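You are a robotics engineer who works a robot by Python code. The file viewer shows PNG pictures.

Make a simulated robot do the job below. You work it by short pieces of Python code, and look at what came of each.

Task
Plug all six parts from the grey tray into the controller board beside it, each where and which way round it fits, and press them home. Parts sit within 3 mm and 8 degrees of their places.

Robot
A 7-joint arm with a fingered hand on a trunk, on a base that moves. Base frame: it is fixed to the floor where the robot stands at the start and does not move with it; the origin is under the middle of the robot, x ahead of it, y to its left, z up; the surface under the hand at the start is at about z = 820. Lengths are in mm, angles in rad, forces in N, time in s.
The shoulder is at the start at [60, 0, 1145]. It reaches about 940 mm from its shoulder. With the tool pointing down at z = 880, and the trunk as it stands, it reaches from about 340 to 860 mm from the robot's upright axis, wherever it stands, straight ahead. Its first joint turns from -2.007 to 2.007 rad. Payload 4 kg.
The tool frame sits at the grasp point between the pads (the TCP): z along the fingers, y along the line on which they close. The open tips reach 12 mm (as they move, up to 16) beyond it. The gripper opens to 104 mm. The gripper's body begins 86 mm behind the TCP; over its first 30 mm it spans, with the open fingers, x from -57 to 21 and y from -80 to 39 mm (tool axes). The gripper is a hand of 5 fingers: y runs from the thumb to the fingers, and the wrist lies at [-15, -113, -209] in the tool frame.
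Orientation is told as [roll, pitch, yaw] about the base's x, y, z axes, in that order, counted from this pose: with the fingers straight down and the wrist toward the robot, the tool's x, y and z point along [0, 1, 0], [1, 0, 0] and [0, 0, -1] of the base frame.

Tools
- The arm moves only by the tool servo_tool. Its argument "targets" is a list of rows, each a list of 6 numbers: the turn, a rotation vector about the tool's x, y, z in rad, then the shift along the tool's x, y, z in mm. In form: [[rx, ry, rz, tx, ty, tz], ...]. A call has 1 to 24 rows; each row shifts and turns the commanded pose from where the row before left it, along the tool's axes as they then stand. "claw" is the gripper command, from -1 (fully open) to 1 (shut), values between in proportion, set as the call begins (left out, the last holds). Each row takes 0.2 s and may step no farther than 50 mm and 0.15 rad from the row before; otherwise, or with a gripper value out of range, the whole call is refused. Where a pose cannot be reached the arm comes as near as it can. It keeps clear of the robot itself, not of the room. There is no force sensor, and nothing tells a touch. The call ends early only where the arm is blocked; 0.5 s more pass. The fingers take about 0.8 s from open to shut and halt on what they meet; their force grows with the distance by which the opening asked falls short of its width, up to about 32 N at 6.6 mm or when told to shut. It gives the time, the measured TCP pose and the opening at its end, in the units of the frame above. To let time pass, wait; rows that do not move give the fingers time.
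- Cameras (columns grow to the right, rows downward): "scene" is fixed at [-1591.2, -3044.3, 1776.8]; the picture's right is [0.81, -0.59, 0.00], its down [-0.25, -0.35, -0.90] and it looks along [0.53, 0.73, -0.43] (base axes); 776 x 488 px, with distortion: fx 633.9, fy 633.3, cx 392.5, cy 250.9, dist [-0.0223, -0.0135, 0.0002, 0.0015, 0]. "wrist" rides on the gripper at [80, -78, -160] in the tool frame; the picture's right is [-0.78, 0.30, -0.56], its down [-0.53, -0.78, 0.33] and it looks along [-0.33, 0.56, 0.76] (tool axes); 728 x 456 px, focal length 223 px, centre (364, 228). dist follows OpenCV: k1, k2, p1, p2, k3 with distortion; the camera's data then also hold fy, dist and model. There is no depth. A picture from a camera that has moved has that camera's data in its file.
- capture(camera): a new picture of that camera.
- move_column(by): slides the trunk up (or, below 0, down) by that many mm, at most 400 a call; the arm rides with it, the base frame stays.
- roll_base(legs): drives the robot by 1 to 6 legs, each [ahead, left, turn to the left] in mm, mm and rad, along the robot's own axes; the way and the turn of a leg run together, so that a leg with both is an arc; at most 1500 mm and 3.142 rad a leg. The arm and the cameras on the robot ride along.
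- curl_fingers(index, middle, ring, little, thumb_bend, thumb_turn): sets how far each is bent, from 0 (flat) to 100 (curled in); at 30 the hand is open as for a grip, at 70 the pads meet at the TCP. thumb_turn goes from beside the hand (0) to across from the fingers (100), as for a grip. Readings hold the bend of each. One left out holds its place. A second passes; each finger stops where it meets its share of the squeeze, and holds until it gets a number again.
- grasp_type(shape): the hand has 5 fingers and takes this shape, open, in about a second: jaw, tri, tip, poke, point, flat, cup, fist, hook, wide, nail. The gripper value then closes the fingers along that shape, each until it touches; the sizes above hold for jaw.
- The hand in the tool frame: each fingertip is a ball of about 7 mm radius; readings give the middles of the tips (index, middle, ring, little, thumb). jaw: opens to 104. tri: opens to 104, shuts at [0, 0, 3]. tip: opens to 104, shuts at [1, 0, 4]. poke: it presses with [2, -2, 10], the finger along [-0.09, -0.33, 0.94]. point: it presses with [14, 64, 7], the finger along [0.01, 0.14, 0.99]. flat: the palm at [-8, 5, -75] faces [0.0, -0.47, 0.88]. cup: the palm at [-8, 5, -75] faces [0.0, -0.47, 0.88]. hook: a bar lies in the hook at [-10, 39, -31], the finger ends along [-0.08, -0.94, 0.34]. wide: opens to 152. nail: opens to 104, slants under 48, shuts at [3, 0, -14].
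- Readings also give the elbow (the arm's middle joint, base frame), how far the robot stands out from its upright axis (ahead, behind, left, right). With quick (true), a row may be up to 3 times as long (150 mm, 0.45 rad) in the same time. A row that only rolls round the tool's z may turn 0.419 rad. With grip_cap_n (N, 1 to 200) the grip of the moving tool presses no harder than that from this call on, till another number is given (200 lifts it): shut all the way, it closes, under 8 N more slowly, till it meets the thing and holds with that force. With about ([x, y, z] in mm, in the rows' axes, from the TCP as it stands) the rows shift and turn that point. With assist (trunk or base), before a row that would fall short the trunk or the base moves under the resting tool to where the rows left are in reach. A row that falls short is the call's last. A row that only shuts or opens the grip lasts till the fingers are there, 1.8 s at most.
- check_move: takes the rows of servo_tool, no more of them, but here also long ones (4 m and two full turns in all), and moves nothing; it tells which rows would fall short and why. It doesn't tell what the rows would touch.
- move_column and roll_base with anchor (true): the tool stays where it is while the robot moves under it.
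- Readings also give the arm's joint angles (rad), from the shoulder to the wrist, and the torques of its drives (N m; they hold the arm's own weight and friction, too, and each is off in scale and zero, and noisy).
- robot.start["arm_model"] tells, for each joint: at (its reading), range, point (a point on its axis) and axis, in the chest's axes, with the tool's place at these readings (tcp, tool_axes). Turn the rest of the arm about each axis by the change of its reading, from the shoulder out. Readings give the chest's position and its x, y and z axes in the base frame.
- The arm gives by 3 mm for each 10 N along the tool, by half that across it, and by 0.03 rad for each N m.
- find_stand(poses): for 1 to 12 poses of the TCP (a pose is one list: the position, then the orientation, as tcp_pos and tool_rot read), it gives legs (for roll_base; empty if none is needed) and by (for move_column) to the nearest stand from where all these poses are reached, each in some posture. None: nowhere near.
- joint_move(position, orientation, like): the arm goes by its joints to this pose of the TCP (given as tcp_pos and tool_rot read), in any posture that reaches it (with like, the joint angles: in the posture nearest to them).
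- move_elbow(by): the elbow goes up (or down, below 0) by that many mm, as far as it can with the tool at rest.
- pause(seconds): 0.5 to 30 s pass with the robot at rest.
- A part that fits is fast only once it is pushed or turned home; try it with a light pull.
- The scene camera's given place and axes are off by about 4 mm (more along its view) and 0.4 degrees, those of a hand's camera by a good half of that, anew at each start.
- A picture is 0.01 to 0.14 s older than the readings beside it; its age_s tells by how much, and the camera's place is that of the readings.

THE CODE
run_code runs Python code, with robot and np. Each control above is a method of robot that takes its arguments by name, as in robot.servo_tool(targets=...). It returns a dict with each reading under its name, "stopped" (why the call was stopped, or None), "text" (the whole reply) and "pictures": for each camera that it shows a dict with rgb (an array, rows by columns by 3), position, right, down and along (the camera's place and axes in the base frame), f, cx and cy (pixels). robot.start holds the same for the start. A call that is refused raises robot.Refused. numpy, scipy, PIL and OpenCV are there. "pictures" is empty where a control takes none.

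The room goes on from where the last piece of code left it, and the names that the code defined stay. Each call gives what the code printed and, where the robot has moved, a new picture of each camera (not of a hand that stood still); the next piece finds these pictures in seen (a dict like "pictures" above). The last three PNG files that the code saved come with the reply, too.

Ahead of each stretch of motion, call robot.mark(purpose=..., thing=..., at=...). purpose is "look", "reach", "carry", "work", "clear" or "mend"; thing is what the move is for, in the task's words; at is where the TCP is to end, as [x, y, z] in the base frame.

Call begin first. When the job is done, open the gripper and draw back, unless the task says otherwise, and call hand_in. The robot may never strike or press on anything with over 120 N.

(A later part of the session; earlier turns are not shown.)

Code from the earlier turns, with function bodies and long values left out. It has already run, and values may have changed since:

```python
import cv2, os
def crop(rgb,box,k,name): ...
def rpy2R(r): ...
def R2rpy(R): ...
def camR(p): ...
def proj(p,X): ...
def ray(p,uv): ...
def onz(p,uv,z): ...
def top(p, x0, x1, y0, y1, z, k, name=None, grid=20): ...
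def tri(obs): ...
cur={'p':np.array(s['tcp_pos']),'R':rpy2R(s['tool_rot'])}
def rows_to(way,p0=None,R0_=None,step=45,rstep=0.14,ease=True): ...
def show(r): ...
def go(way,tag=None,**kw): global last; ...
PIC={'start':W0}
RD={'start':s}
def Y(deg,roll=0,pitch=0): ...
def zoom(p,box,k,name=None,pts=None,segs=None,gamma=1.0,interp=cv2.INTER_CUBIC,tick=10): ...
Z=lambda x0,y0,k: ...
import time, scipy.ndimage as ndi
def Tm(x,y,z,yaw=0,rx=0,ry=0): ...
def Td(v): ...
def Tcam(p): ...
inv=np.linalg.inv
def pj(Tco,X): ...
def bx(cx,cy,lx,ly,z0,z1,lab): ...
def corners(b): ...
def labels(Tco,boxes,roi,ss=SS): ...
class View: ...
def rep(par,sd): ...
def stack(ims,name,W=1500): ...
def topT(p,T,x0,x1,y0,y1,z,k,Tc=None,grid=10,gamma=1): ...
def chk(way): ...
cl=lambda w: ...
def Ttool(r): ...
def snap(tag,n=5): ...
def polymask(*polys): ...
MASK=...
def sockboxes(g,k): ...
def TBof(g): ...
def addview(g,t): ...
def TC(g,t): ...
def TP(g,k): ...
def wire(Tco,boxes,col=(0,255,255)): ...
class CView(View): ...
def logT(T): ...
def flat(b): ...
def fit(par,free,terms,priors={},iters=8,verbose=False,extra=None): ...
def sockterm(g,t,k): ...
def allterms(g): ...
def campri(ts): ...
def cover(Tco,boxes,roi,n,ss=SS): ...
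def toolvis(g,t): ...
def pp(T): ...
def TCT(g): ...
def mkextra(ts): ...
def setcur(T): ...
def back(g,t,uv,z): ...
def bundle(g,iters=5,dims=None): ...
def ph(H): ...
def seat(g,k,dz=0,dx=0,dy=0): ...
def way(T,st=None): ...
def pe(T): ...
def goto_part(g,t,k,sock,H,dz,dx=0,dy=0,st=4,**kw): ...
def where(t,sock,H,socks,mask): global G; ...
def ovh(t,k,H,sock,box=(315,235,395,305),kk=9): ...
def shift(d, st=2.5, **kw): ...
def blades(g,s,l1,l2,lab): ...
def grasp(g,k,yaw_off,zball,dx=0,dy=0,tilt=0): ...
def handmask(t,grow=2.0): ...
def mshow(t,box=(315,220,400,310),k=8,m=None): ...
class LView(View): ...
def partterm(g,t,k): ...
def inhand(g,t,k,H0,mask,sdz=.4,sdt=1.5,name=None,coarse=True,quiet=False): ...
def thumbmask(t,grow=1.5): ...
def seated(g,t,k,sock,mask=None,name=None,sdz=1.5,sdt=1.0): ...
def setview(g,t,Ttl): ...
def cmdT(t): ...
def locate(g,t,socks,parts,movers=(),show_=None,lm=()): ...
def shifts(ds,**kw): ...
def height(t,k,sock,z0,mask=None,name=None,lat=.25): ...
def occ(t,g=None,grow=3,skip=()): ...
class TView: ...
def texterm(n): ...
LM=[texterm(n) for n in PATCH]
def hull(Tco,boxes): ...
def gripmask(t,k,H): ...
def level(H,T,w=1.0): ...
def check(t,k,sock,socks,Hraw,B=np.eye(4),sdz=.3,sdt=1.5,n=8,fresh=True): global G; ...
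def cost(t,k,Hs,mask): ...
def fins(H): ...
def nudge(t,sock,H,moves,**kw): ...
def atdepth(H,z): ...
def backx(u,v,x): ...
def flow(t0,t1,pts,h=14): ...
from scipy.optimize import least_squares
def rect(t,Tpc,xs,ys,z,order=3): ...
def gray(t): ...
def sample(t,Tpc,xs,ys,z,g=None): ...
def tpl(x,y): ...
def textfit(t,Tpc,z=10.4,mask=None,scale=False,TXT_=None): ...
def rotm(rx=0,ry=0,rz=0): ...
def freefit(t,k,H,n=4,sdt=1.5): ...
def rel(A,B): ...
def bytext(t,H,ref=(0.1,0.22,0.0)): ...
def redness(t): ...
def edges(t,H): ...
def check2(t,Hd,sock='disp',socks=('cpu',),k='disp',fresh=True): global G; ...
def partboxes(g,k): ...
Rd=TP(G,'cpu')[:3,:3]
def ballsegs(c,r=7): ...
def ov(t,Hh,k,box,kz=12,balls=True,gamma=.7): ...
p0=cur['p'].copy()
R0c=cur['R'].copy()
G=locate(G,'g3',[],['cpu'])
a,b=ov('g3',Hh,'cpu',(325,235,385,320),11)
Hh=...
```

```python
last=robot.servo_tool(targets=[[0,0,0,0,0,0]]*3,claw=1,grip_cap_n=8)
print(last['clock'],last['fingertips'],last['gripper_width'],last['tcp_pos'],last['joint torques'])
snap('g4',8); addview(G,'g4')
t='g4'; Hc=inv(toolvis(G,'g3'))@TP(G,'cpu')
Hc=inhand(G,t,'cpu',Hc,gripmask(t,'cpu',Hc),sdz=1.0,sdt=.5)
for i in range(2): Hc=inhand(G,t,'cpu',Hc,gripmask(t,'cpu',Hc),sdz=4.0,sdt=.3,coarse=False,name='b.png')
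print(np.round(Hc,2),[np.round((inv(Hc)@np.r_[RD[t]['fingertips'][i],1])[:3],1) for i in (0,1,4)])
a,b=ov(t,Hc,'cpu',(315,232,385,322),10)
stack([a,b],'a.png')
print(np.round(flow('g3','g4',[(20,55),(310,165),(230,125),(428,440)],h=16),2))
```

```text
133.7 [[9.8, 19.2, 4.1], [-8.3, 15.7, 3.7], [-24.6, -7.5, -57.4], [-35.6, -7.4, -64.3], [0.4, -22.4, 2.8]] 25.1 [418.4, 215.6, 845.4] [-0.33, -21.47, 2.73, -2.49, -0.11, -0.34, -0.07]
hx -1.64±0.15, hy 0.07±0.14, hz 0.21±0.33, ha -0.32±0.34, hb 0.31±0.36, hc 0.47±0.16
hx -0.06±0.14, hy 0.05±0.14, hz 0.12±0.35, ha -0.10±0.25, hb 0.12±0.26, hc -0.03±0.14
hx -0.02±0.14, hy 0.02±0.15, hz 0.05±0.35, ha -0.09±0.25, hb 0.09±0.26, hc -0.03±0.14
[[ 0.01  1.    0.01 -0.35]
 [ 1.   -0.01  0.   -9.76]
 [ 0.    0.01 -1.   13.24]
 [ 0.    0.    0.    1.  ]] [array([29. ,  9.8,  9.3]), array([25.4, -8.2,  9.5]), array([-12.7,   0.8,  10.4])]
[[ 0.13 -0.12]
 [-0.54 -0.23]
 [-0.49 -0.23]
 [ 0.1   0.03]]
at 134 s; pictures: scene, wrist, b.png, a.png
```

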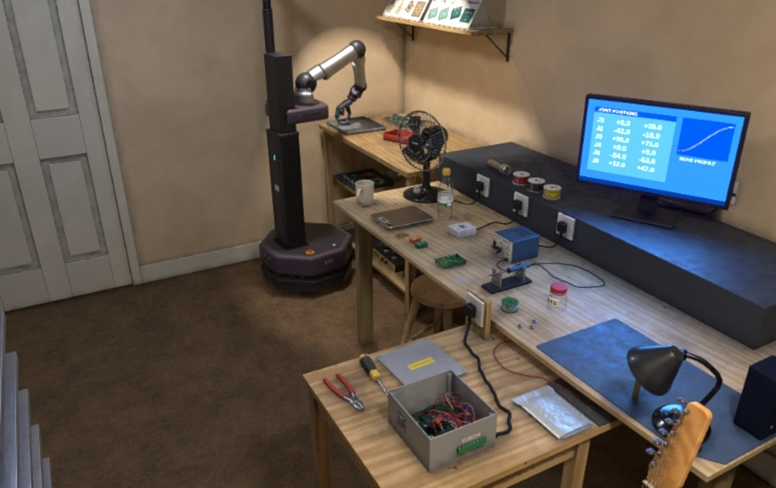

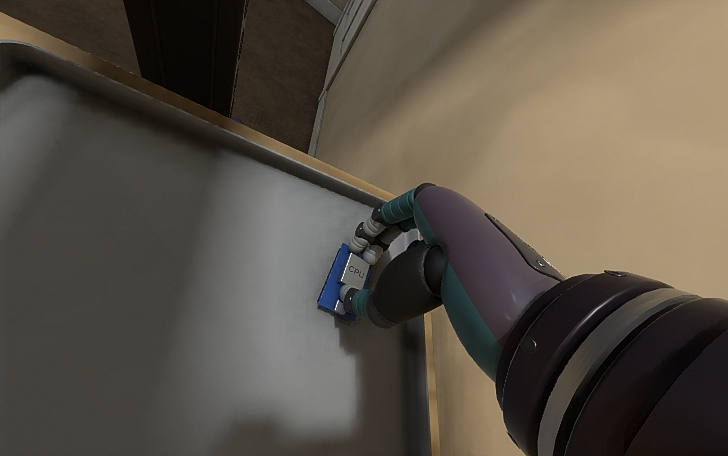

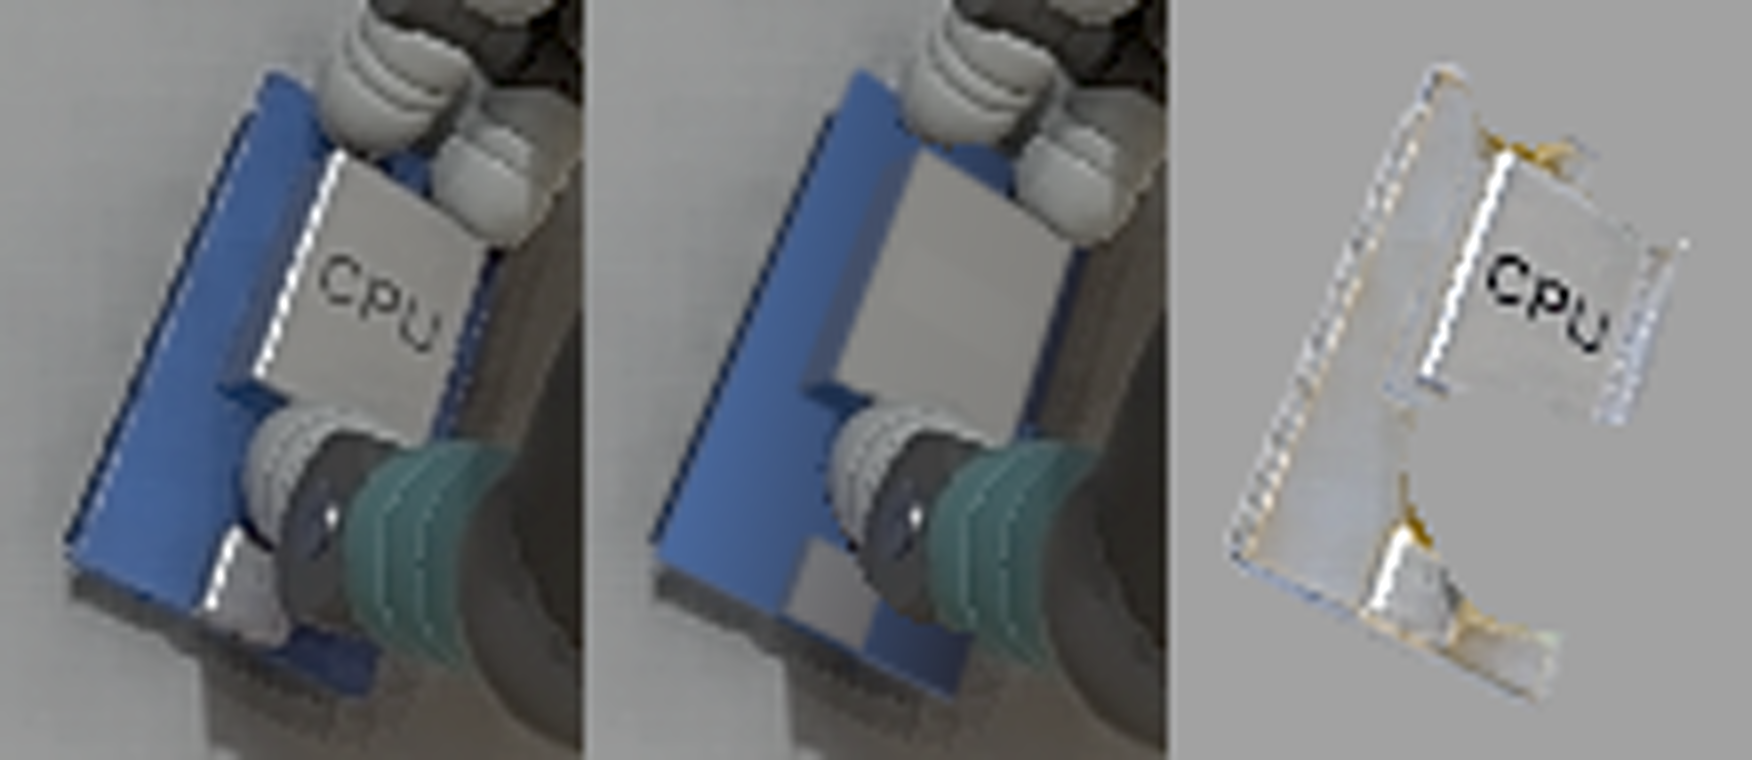

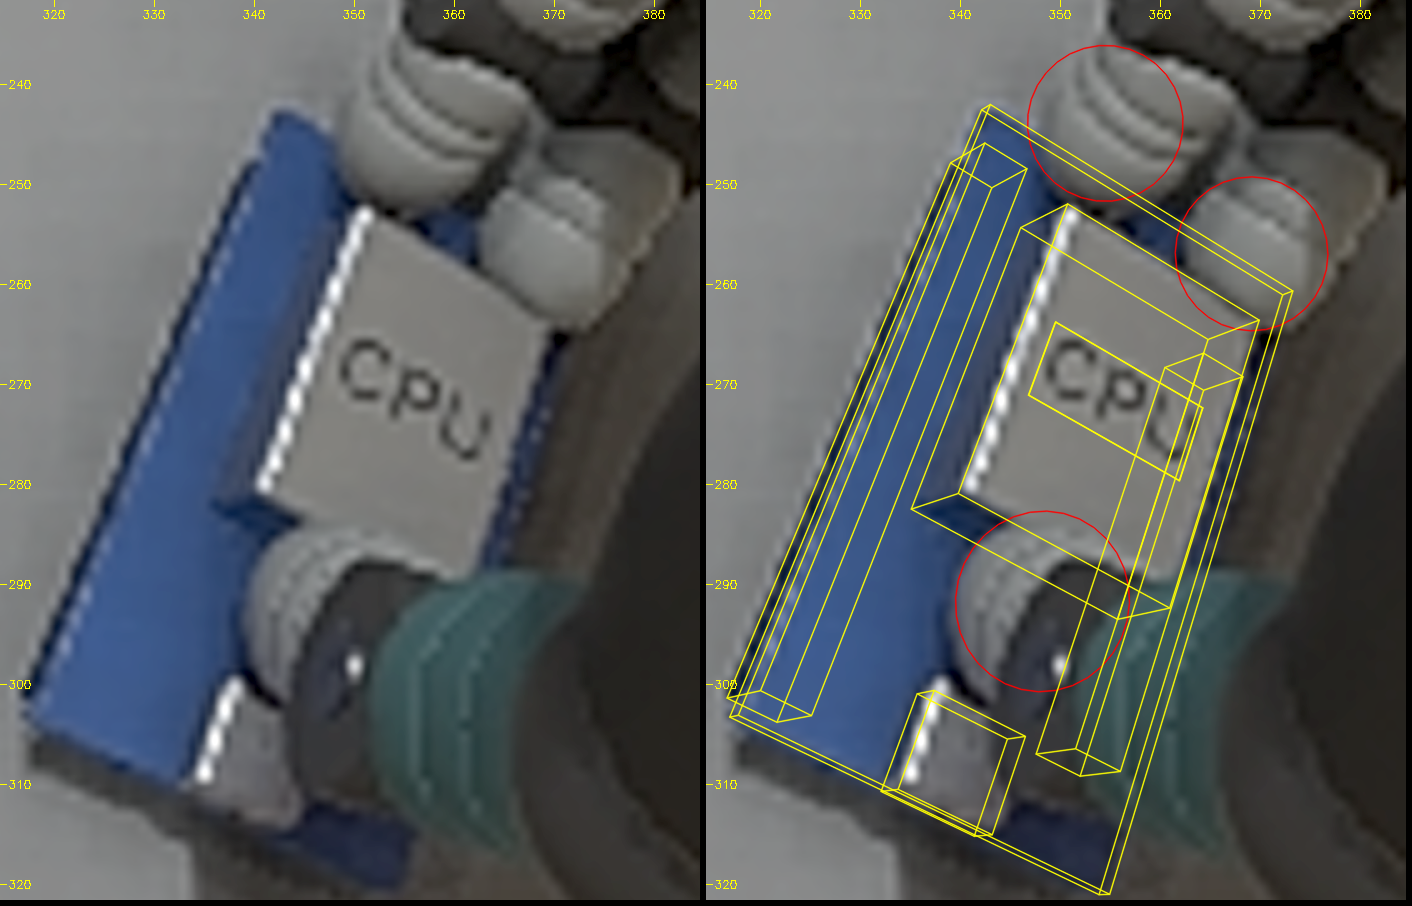

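```python
Hc4=Hc.copy()
Tpart=seat(G,'cpu',12.5,-0.9,0)@rotm(0,3,0)
Tt=Tpart@inv(atdepth(Hc4,13.0))
robot.mark(purpose='carry',thing='CPU module',at=[float(v) for v in Tt[:3,3]])
p0=cur['p'].copy(); R0c=cur['R'].copy()
go([(p0+[0,0,4],R0c,2),(p0+[0,0,22],R0c,9),(p0+[16,-4,46],Y(140),22)],rstep=.149)
snap('g5',8); addview(G,'g5'); t='g5'
Hc=inhand(G,t,'cpu',Hc,gripmask(t,'cpu',Hc),sdz=1.0,sdt=1.5)
for i in range(2): Hc=inhand(G,t,'cpu',Hc,gripmask(t,'cpu',Hc),sdz=2.0,sdt=1.5,coarse=False,name='b.png')
print(rel(Hc4,Hc),np.round(Hc[:3,3],2),[np.round((inv(Hc)@np.r_[RD[t]['fingertips'][i],1])[:3],1) for i in (0,1,4)])
a,b=ov(t,Hc,'cpu',(315,232,385,322),10)
stack([a,b],'a.png')
```

```text
{'stopped': None, 'clock': 135.4, 'tcp_pos': [433.7, 208.4, 888.8], 'tool_rot': [0.005, 0.001, 2.438], 'gripper_width': 23.1, 'fingertips': [[8.3, 17.0, 2.9], [-8.4, 16.5, 3.9], [-24.6, -4.8, -65.5], [-36.4, -5.4, -71.8], [0.6, -22.3, 2.6]], 'bend': [63.0, 63.0, 100.0, 100.0, 59.0, 100.0], 'joint angles': [0.155, 1.011, 0.672, 1.58, -0.01, 1.028, -2.08], 'elbow': [351.4, -48.9, 1333.6], 'chest position': [2.8, 1.1, 1145.1]}
err [ 1.79 -2.75 -1.5 ] [-4.47  2.46 -5.46]
hx 0.84±0.17, hy 0.49±0.15, hz -0.44±0.38, ha 0.87±0.39, hb -1.26±0.44, hc -2.14±0.17
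hx 0.11±0.17, hy -0.08±0.15, hz -0.22±0.40, ha 0.08±0.40, hb -0.36±0.44, hc 0.12±0.18
hx 0.03±0.16, hy -0.02±0.15, hz -0.05±0.39, ha 0.02±0.39, hb -0.05±0.43, hc 0.03±0.17
[ 0.98  0.39 -0.71  0.96 -1.68 -2.  ] [ 0.04 -8.78 13.96] [array([25.8,  9. , 10.3]), array([25.8, -7.7,  9.4]), array([-13.2,   0.3,  11.7])]
at 135 s; pictures: scene, wrist, b.png, a.png
```

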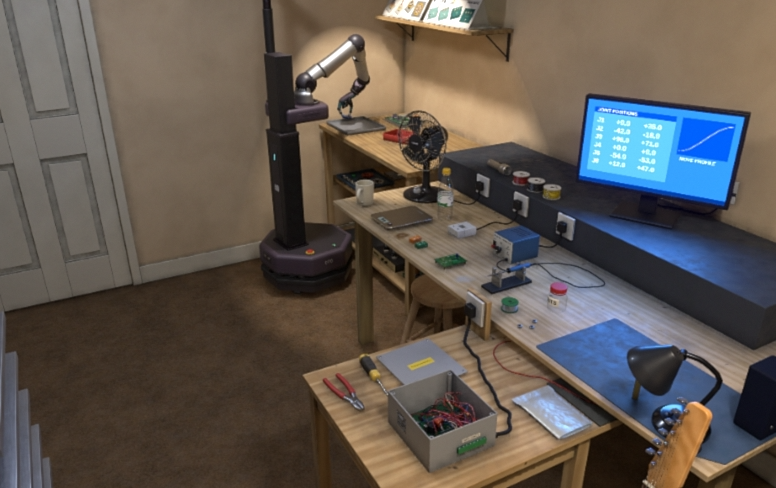

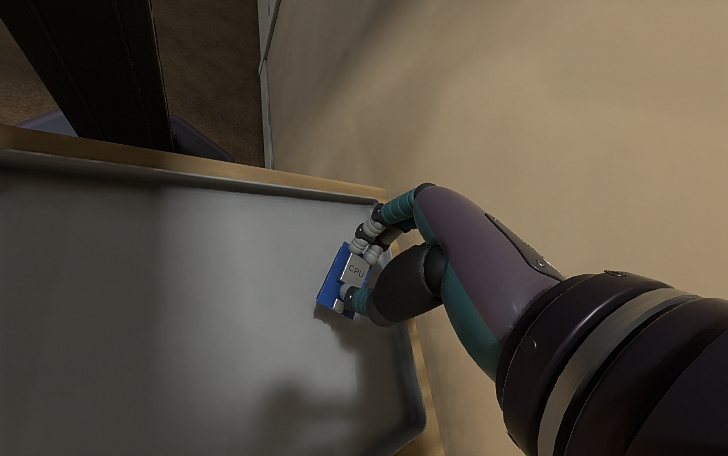

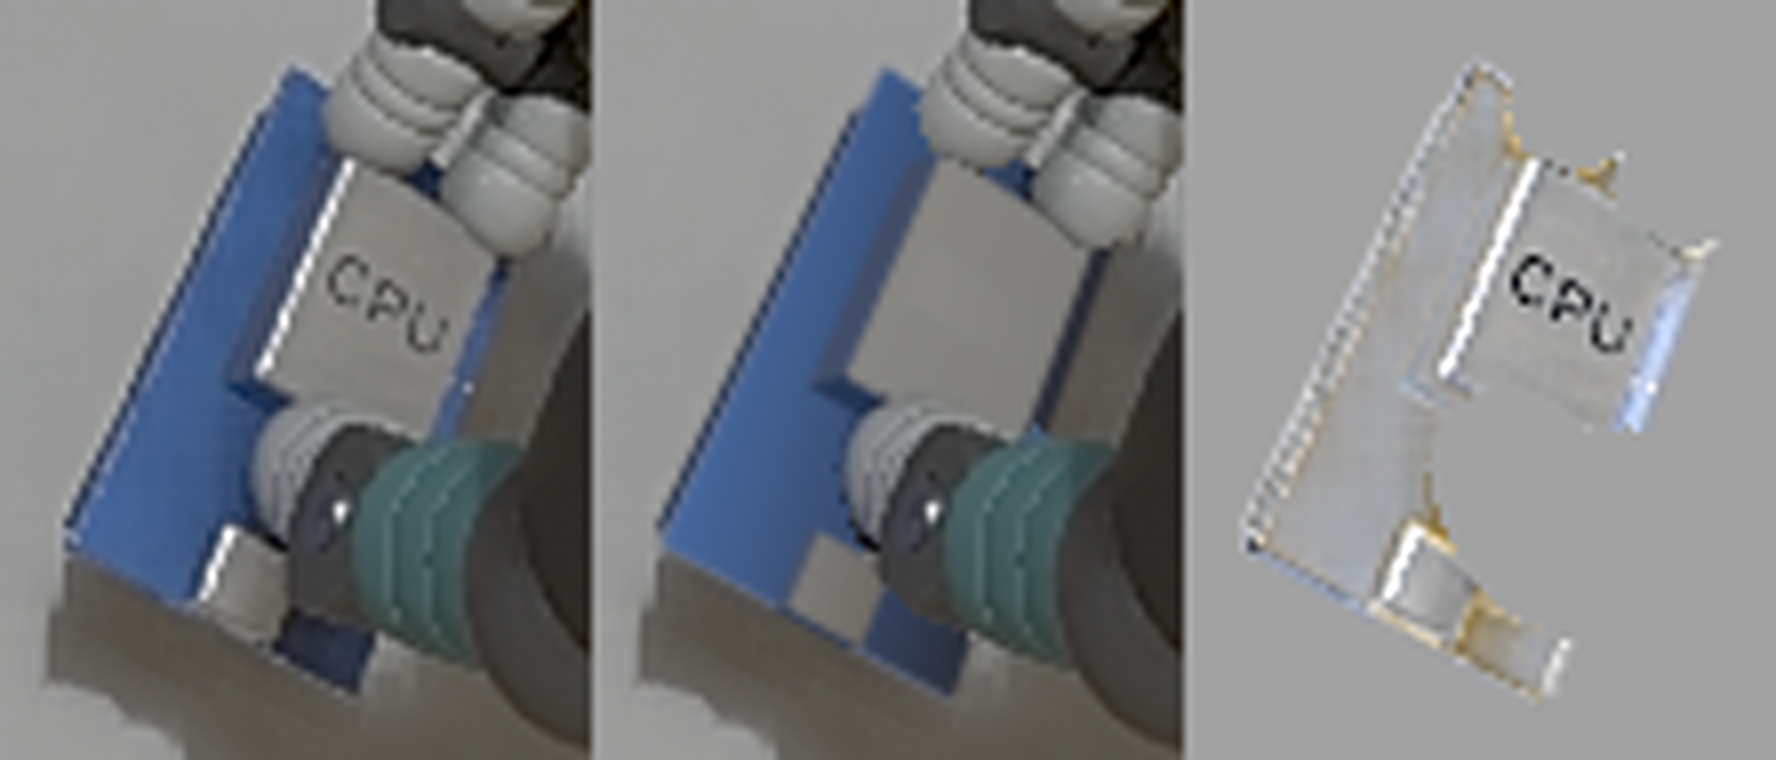

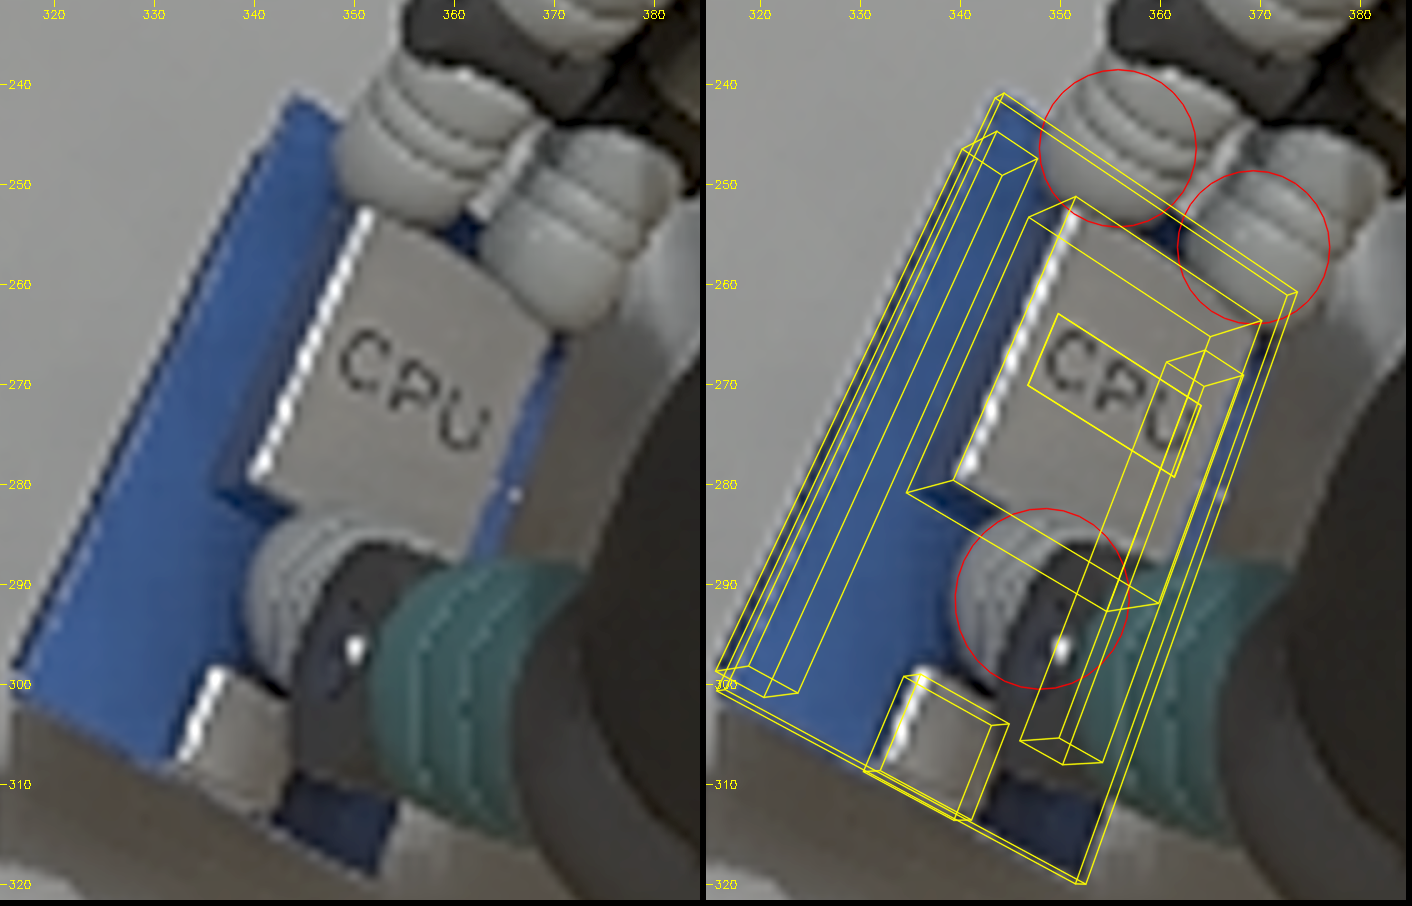

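```python
Hc5=Hc.copy()
go([(np.array([545,182,888.]),Y(97),30)],rstep=.149)
snap('g6',8); addview(G,'g6'); t='g6'
Hc=inhand(G,t,'cpu',Hc,gripmask(t,'cpu',Hc),sdz=1.0,sdt=1.5)
for i in range(2): Hc=inhand(G,t,'cpu',Hc,gripmask(t,'cpu',Hc),sdz=2.0,sdt=1.5,coarse=False,name='b.png')
print(rel(Hc4,Hc),np.round(Hc[:3,3],2),[np.round((inv(Hc)@np.r_[RD[t]['fingertips'][i],1])[:3],1) for i in (0,1,4)])
stack([zoom(PIC[t_],(312,232,385,322),7,gamma=.7) for t_ in ('g4','g5','g6')],'a.png',W=1600)
```

```text
{'stopped': None, 'clock': 137.2, 'tcp_pos': [546.8, 179.8, 888.0], 'tool_rot': [0.001, 0.001, 1.684], 'gripper_width': 22.4, 'fingertips': [[8.2, 16.5, 3.5], [-8.4, 16.5, 3.9], [-24.6, -4.8, -65.5], [-36.4, -5.4, -71.8], [-0.5, -22.0, 3.0]], 'bend': [62.0, 63.0, 100.0, 100.0, 58.0, 100.0], 'joint angles': [0.244, 1.021, 0.579, 1.464, 0.232, 0.77, -1.765], 'elbow': [351.5, -71.3, 1329.1], 'chest position': [1.5, 1.1, 1143.7]}
err [ 1.8 -2.2 -0. ] [-1.11  0.88 -8.97]
hx -0.11±0.18, hy -1.07±0.17, hz -0.27±0.40, ha -2.00±0.42, hb 1.63±0.51, hc 2.04±0.22
hx -0.03±0.20, hy 0.01±0.18, hz 0.08±0.43, ha -0.28±0.40, hb 0.15±0.51, hc -0.05±0.21
hx -0.01±0.21, hy 0.00±0.18, hz 0.01±0.44, ha -0.04±0.41, hb 0.01±0.53, hc -0.00±0.22
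[ 0.81 -0.66 -0.92 -1.36  0.13 -0.03] [-1.01 -8.95 14.16] [array([25.5,  8.7, 11.1]), array([25.3, -7.9, 10.1]), array([-13.1,   0.2,  11.1])]
at 137 s; pictures: scene, wrist, b.png, a.png
```

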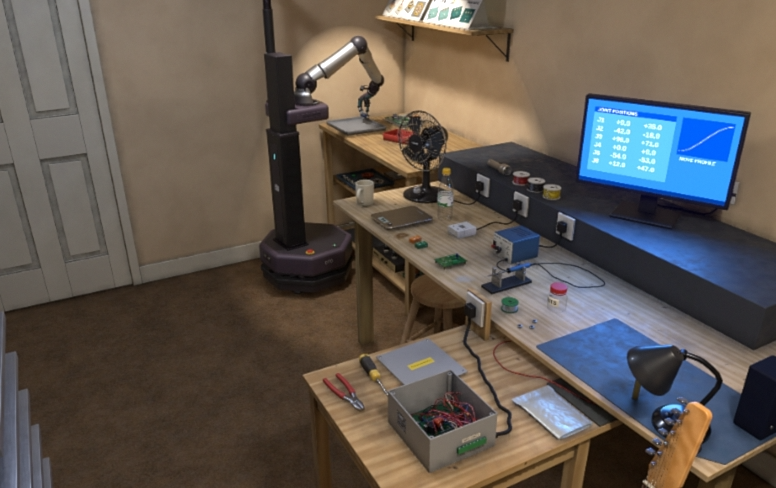

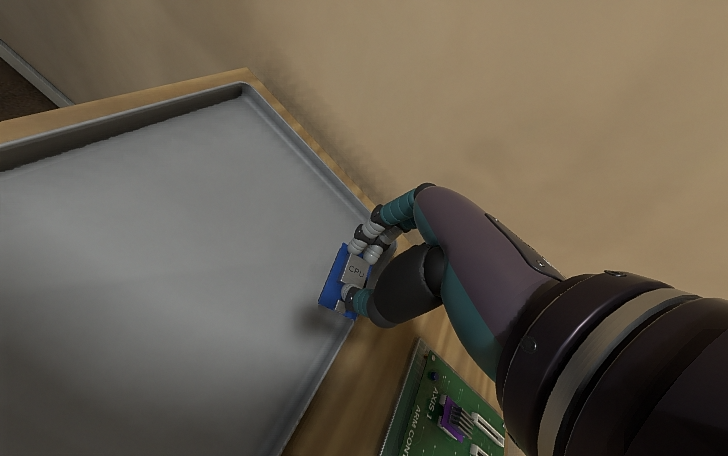

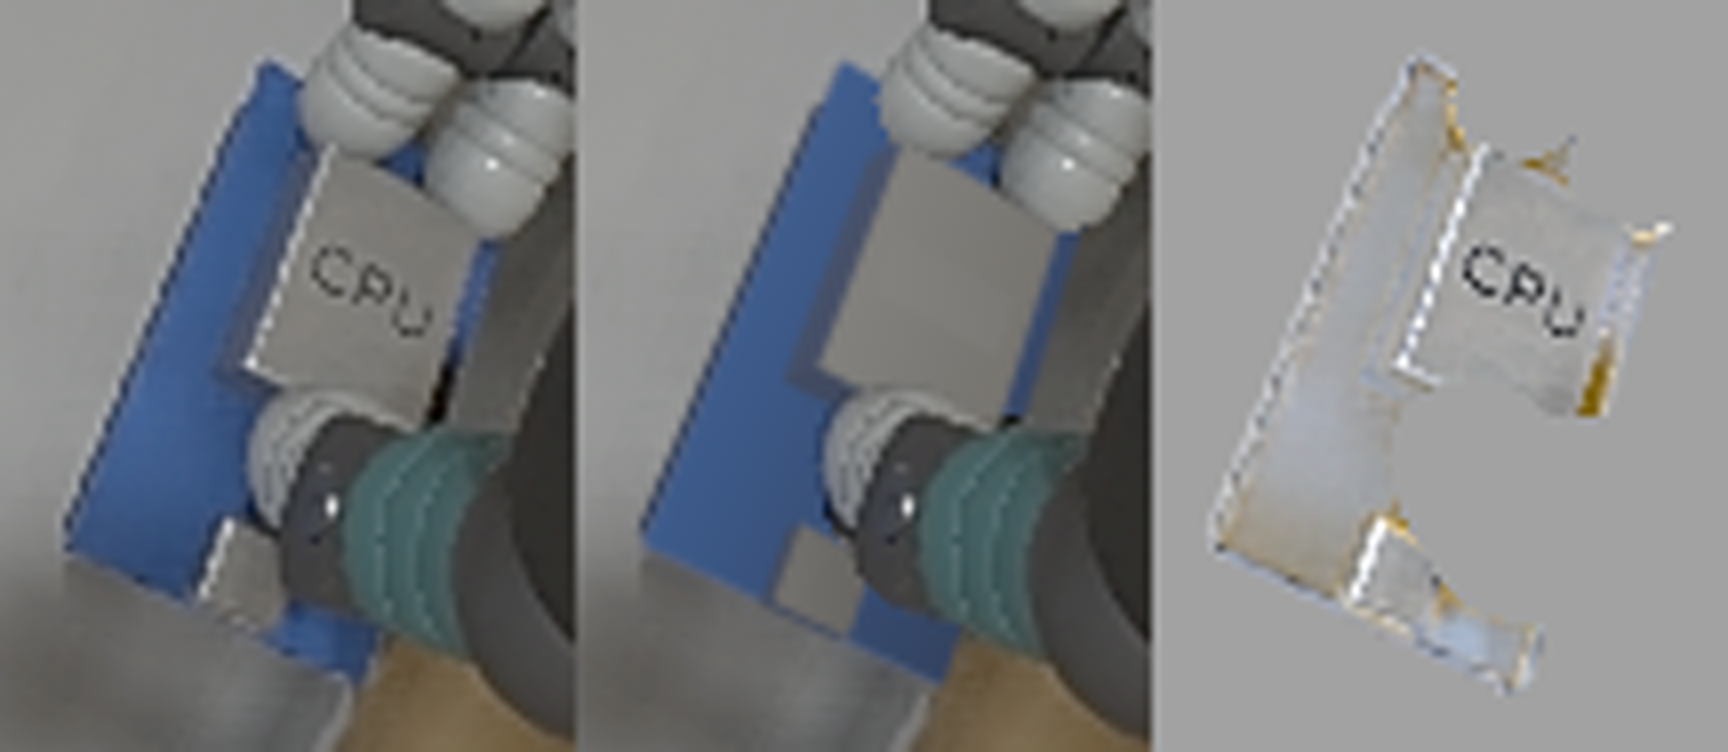

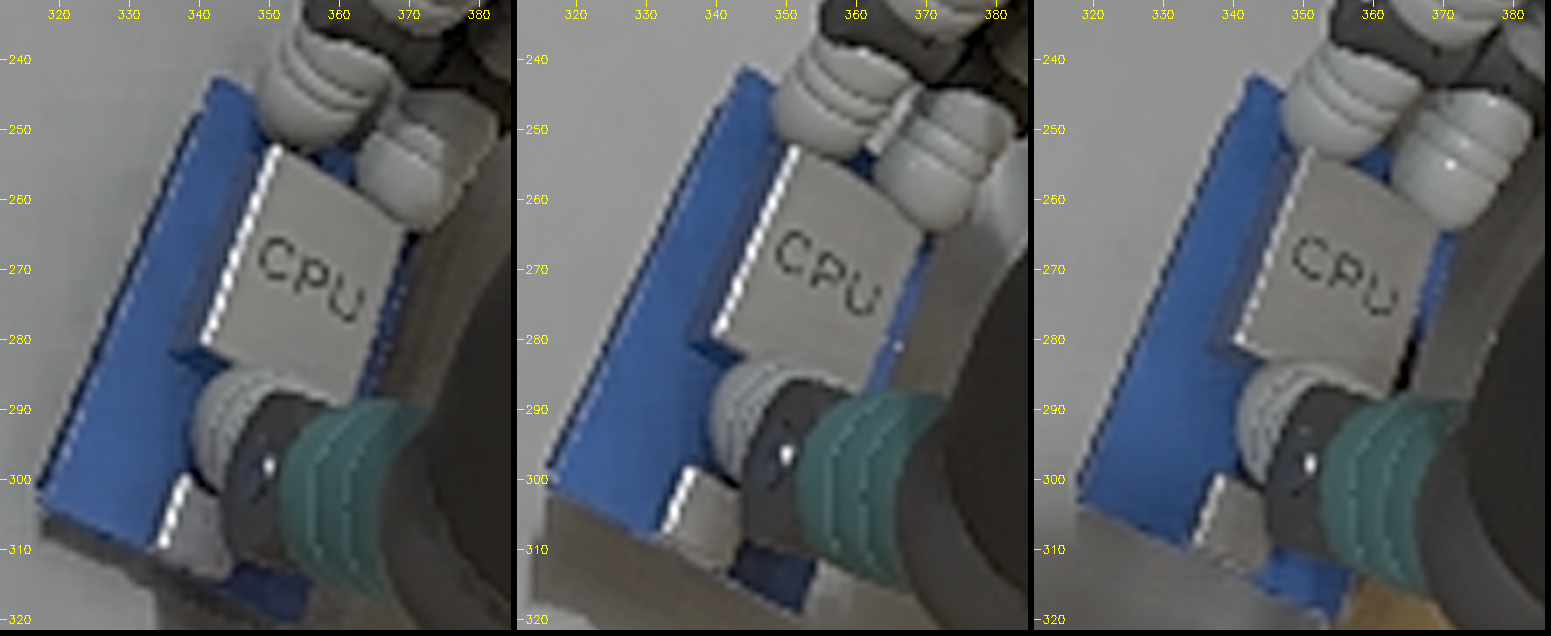

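```python
Hm=Hc4@Tm(0.9,-0.2,-0.7,-0.8)@rotm(-0.3,-0.6,0)
Tpart=seat(G,'cpu',13.3,-0.9-1.6,1.1)@rotm(0,3,0)   # less the arm's steady offset at this row
Tt=Tpart@inv(Hm); print(np.round(Tt,2))
Tup=Tt[:3,3]+[-7,1,20]
W=[(np.array([660,156,901.]),Y(52),30),(np.array([780,128,899.]),Y(4),26),(Tup,Tt[:3,:3],18),(Tt[:3,3],Tt[:3,:3],8)]
rl=rows_to([(w[0],w[1],400) for w in W],step=400,rstep=.3,ease=False)[0]
tx=robot.check_move(targets=[list(map(float,r)) for r in rl])['text']; print(tx,len(rows_to(W,rstep=.149)[0]))
def check3(t,Hc,fresh=True,sdz=.3,socks=(),sdt=1.5):
    global G
    if fresh: snap(t,8)
    addview(G,t)
    MASK[t]=handmask(t)|occ(t)|ndi.binary_dilation(hull(TCT(G)@Hc,partboxes(G,'cpu')),iterations=4)
    G=locate(G,t,list(socks),[],lm=LM)
    Hc=inhand(G,t,'cpu',Hc,gripmask(t,'cpu',Hc),sdz=sdz,sdt=sdt,quiet=True)
    Hc=inhand(G,t,'cpu',Hc,gripmask(t,'cpu',Hc),sdz=sdz,sdt=sdt,coarse=False,name='b.png')
    E=inv(seat(G,'cpu'))@toolvis(G,t)@Hc
    print('rel g4',rel(Hc4,Hc),'depth',round(Hc[2,3],2))
    print('PART',rel(np.eye(4),E),'tips',np.round((E@[0,0,-7,1])[:3],2),'lead',np.round((E@[26,14,-7,1])[:3]-[26,14,0],2),'trail',np.round((E@[-26,14,-7,1])[:3]-[-26,14,0],2))
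    print('tq',RD[t]['joint torques'],'vis-cmd',np.round(TBof(G)[:3,:3].T@(toolvis(G,t)[:3,3]-cur['p']),2),[RD[t]['fingertips'][i] for i in (0,1,4)])
    a,b=ov(t,Hc,'cpu',(303,232,385,326),9,balls=False,gamma=.6)
    Tsc=inv(TC(G,t))@seat(G,'cpu')
    for yc,L in ((14.03,53.1),(-14.03,39.0)):
        uv=pj(Tsc,np.array([[-L/2,yc-2.87,0],[L/2,yc-2.87,0],[L/2,yc+2.87,0],[-L/2,yc+2.87,0]]))
        cv2.polylines(b,[np.int32(np.round(16*((uv-[303,232]+.5)*9-.5)))],True,(255,0,255),1,cv2.LINE_AA,4)
    stack([a,b],'a.png',W=1600)
    return Hc,E
if tx.startswith('every'):
    go(W,rstep=.149)
    Hc,E=check3('g7',Hm,sdz=1.0)
```

```text
[[  0.12   0.99  -0.06 816.68]
 [  0.99  -0.12   0.02 122.34]
 [  0.01  -0.06  -1.   872.17]
 [  0.     0.     0.     1.  ]]
every row is in reach
fingertips at the last pose, as now bent (base frame): [[835.0, 126.0, 865.0], [833.0, 108.0, 865.0], [815.0, 93.0, 936.0], [813.0, 81.0, 941.0], [797.0, 121.0, 868.0]] 17
{'stopped': None, 'clock': 140.9, 'tcp_pos': [818.3, 120.3, 869.5], 'tool_rot': [0.014, 0.058, -0.131], 'gripper_width': 21.3, 'fingertips': [[8.2, 16.5, 3.5], [-8.4, 16.5, 3.9], [-24.6, -4.8, -65.5], [-36.4, -5.4, -71.8], [-0.8, -21.4, 3.3]], 'bend': [62.0, 63.0, 100.0, 100.0, 59.0, 100.0], 'joint angles': [-0.344, 1.388, -0.574, 0.635, 0.513, 0.635, 0.183], 'elbow': [383.7, 114.6, 1208.0], 'chest position': [2.9, 1.0, 1142.2]}
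err [ 1.62 -2.04 -2.67] [-0.88 -2.07 -7.81]
starts [array([818.67, 120.59, 870.32]), array([817.14, 120.44, 870.35])] [ 3260. 11125.]
g7x 0.22±0.10, g7y -0.90±0.06, g7z -0.21±0.09, g7a 0.15±0.02, g7b -0.07±0.03, g7c 0.16±0.01
tool [818.67 120.59 870.32   0.88   3.42  -7.22] read [818.3  120.3  869.5    0.8    3.32  -7.51]
hx -0.13±0.22, hy 0.20±0.27, hz 0.35±0.58, ha 0.30±0.66, hb 0.20±0.73, hc -0.00±0.33
rel g4 [ 0.21  0.58  0.17  0.18 -0.03 -1.32] depth 13.07
PART [-0.94  0.43 12.37  0.51  3.55 -0.7 ] tips [-1.37  0.5   5.38] lead [-1.25  0.19  3.89] trail [-1.14  0.8   7.11]
tq [-0.16, -34.74, -1.56, -6.06, -0.06, -1.04, -0.04] vis-cmd [ 2.2  -1.48 -1.85] [[8.2, 16.5, 3.5], [-8.4, 16.5, 3.9], [-0.8, -21.4, 3.3]]
at 141 s; pictures: scene, wrist, b.png, a.png
```

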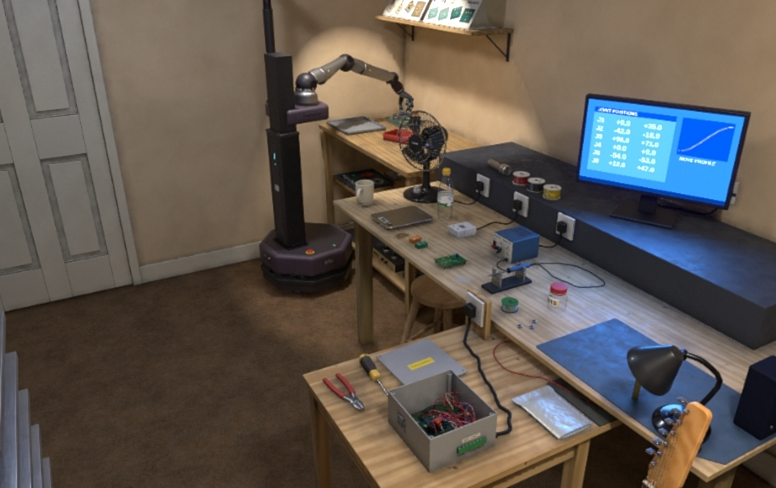

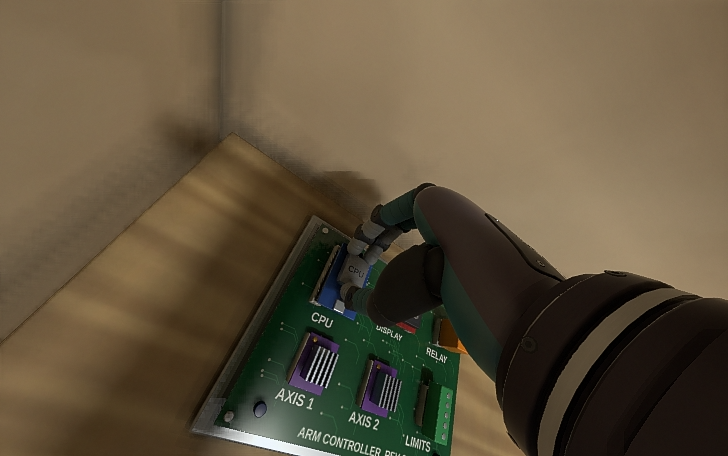

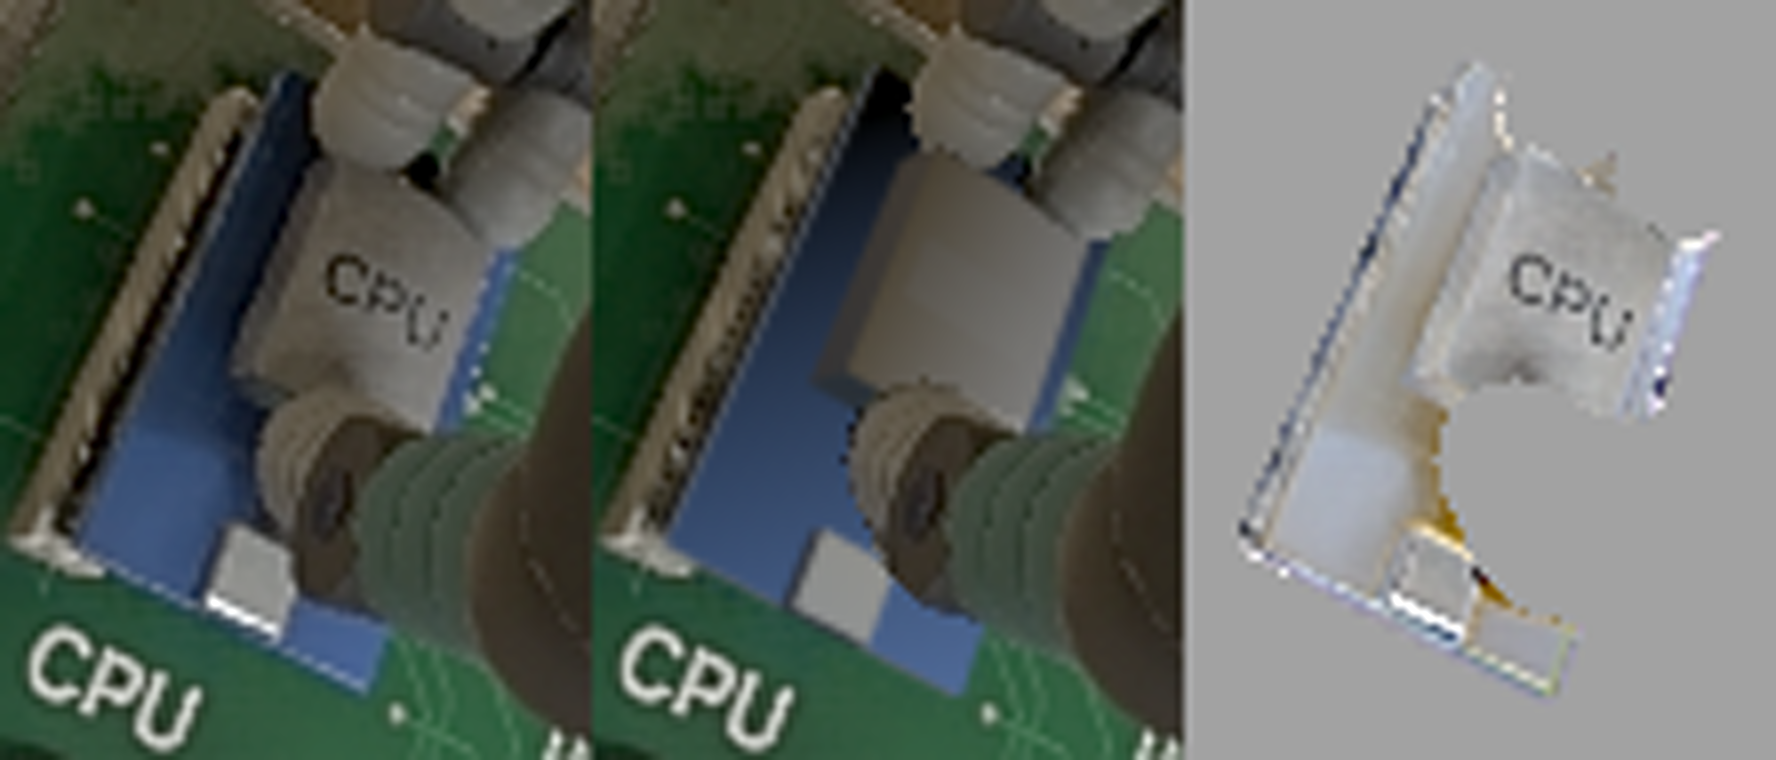

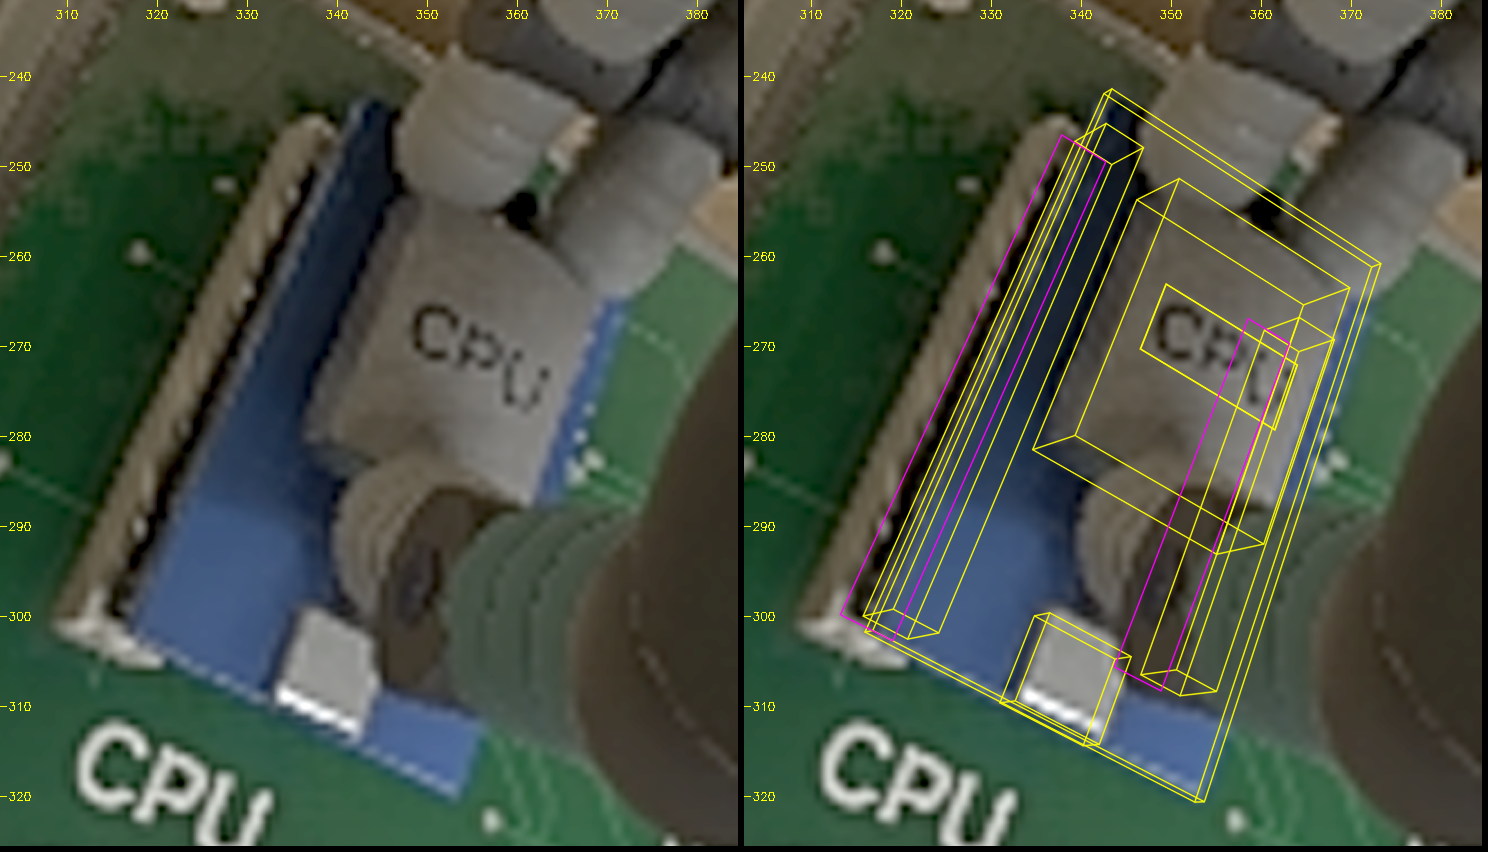

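```python
HC={'g4':Hc4,'g5':Hc5}
Hh=Hc5
for i in range(3): Hh=inhand(G,'g6','cpu',Hh,gripmask('g6','cpu',Hh),sdz=2.0,sdt=1.5,coarse=(i==0),quiet=True)
HC['g6']=Hh; HC['g7']=Hc
def blueness(t):
    a=PIC[t]['rgb'].astype(float); return a[...,2]-0.75*a[...,0]-0.25*a[...,1]
def half(s,p,inside_low):
    # s increasing outward
    hi=np.mean(p[(s>inside_low[0])&(s<inside_low[1])]); lo=np.mean(p[(s>inside_low[2])&(s<inside_low[3])])
    i=np.where((p[:-1]>(hi+lo)/2)&(p[1:]<=(hi+lo)/2)&(s[:-1]>inside_low[0]))[0]
    if not len(i): return np.nan
    i=i[0]; return s[i]+(p[i]-(hi+lo)/2)/(p[i]-p[i+1])*(s[1]-s[0])
def cedges(t,H):
    Tpc=TCT(G)@H; B_=blueness(t); s=np.arange(-4,4,.1); out=[]
    for x0,x1 in ((-25,-14),(-12,4),(6,20)):
        out.append(half(s,sample(t,Tpc,np.arange(x0,x1,.3),17.95+s,0.,B_).mean(0),(-3,-1.6,1.5,2.5)))
    for y0,y1 in ((7,15),(-15,-8)):
        out.append(half(s,sample(t,Tpc,-28.78-s,np.arange(y0,y1,.3),0.,B_).mean(1),(-3,-1.8,1.8,3)))
    for x0,x1 in ((-27,-21),(0,16)):
        out.append(half(s,sample(t,Tpc,np.arange(x0,x1,.3),-17.95-s,1.69,B_).mean(0),(-1.7,-1.0,1.8,3)))
    return np.round(out,2)
cx_=np.arange(0.5,11.01,.25); cy_=np.arange(-9,9.01,.25)
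def ctext(t,H):
    a=sample(t,TCT(G)@H,cx_,cy_,10.3); return a/ndi.gaussian_filter(ndi.grey_closing(a,size=(11,11)),4)-1
CT=np.mean([ctext(t,HC[t]) for t in ('g4','g5','g6')],0)
def ctfit(t,H):
    f=lambda p:(lambda a:(a-CT*np.sum(a*CT)/np.sum(CT*CT)-np.mean(a-CT*np.sum(a*CT)/np.sum(CT*CT)))[4:-4,3:-3].ravel())(ctext(t,H@Tm(5.8,0,0,0)@Tm(p[0],p[1],0,p[2])@Tm(-5.8,0,0,0)))
    return np.round(least_squares(f,[.01,.01,.01],diff_step=None,x_scale=1).x,2)
for t in HC: print(t,'L L L N N R R',cedges(t,HC[t]),'text',ctfit(t,HC[t]),'depth',round(HC[t][2,3],2),rel(Hc4,HC[t]))
```

```text
g4 L L L N N R R [-0.16 -0.1  -0.07  0.06  0.5  -0.11  0.18] text [ 0.09 -0.02 -0.74] depth 13.24 [ 0.  0.  0. -0.  0.  0.]
g5 L L L N N R R [ 0.03  0.05  0.13  0.03  0.3  -0.2   0.05] text [0.22 0.01 0.44] depth 13.96 [ 0.98  0.39 -0.71  0.96 -1.68 -2.  ]
g6 L L L N N R R [-0.6  -0.57 -0.5   0.14 -0.45  0.2   0.5 ] text [-0.4   0.01  1.33] depth 10.97 [-0.53  1.19  2.28  0.1   3.05 -1.2 ]
g7 L L L N N R R [-0.56 -0.4   0.03  0.12 -0.19  0.06  0.4 ] text [-0.12  0.01  1.48] depth 13.07 [ 0.21  0.58  0.17  0.18 -0.03 -1.32]
at 141 s; pictures: none, as the robot has not moved
```

```python
REF=np.array([-0.06,-0.02,0.03,0.05,0.3,-0.15,0.12])
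def byedges(t,H):
    for i in range(3):
        m=cedges(t,H)-REF
        A=np.array([[0,1,-19.5],[0,1,-4],[0,1,13],[-1,0,11],[-1,0,-11.5],[0,-1,24],[0,-1,-8]],float); A[:,2]*=np.pi/180
        w=np.array([1,1,.6,1,.7,1,.8]); ok=np.isfinite(m)
        p=np.linalg.lstsq((A*w[:,None])[ok],(m*w)[ok],rcond=None)[0]
        H=H@Tm(p[0],p[1],0,p[2])
    return H,np.round(cedges(t,H)-REF,2)
def check4(t,Hc,fresh=True):
    global G
    if fresh: snap(t,8)
    addview(G,t)
    MASK[t]=handmask(t)|occ(t)|ndi.binary_dilation(hull(TCT(G)@Hc,partboxes(G,'cpu')),iterations=4)
    G=locate(G,t,[],[],lm=LM)
    Hc,res=byedges(t,Hc)
    E=inv(seat(G,'cpu'))@toolvis(G,t)@Hc
    print('rel g4',rel(Hc4,Hc),'res',res,'text',ctfit(t,Hc)[:2])
    print('PART',rel(np.eye(4),E),'tips',np.round((E@[0,0,-7,1])[:3],2),'lead',np.round((E@[26,14,-7,1])[:3]-[26,14,0],2),'trail',np.round((E@[-26,14,-7,1])[:3]-[-26,14,0],2))
    print('tq',RD[t]['joint torques'],'vis-cmd',np.round(TBof(G)[:3,:3].T@(toolvis(G,t)[:3,3]-cur['p']),2),[RD[t]['fingertips'][i] for i in (0,1,4)])
    a,b=ov(t,Hc,'cpu',(303,232,385,326),9,balls=False,gamma=.6)
    Tsc=inv(TC(G,t))@seat(G,'cpu')
    for yc,L in ((14.03,53.1),(-14.03,39.0)):
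        uv=pj(Tsc,np.array([[-L/2,yc-2.87,0],[L/2,yc-2.87,0],[L/2,yc+2.87,0],[-L/2,yc+2.87,0]]))
        cv2.polylines(b,[np.int32(np.round(16*((uv-[303,232]+.5)*9-.5)))],True,(255,0,255),1,cv2.LINE_AA,4)
    stack([a,b],'a.png',W=1600)
    return Hc,E
Hc=atdepth(Hc4@Tm(0.21,0.58,0.17,-1.32)@rotm(-0.1,-0.5,0),13.6)
Hc,E=check4('g7',Hc,fresh=False)
lead=(E@[26,14,-7,1])[:3]-[26,14,0]
yaw=rel(np.eye(4),E)[5]
tips=(E@[0,0,-7,1])[:3]
mv=(0.0,float(-tips[1]),float(0.7-lead[2]),0,0,float(-yaw)); print(mv)
```

```text
starts [array([818.67, 120.59, 870.32]), array([817.  , 120.43, 870.2 ])] [ 3260. 11237.]
g7x 0.22±0.10, g7y -0.90±0.06, g7z -0.21±0.09, g7a 0.15±0.02, g7b -0.07±0.03, g7c 0.16±0.01
tool [818.67 120.59 870.32   0.88   3.42  -7.22] read [818.3  120.3  869.5    0.8    3.32  -7.51]
rel g4 [ 0.53 -0.01 -0.35 -0.11 -0.5  -0.61] res [-0.04 -0.14  0.1   0.1  -0.21 -0.16  0.04] text [-0.13  0.25]
PART [-0.65 -0.15 11.82  0.24  3.07  0.02] tips [-1.02 -0.12  4.83] lead [-1.06 -0.11  3.49] trail [-0.99 -0.14  6.28]
tq [-0.16, -34.74, -1.56, -6.06, -0.06, -1.04, -0.04] vis-cmd [ 2.2  -1.48 -1.85] [[8.2, 16.5, 3.5], [-8.4, 16.5, 3.9], [-0.8, -21.4, 3.3]]
(0.0, 0.12318562458893369, -2.7934236827066323, 0, 0, -0.02)
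at 141 s; pictures: a.png
```

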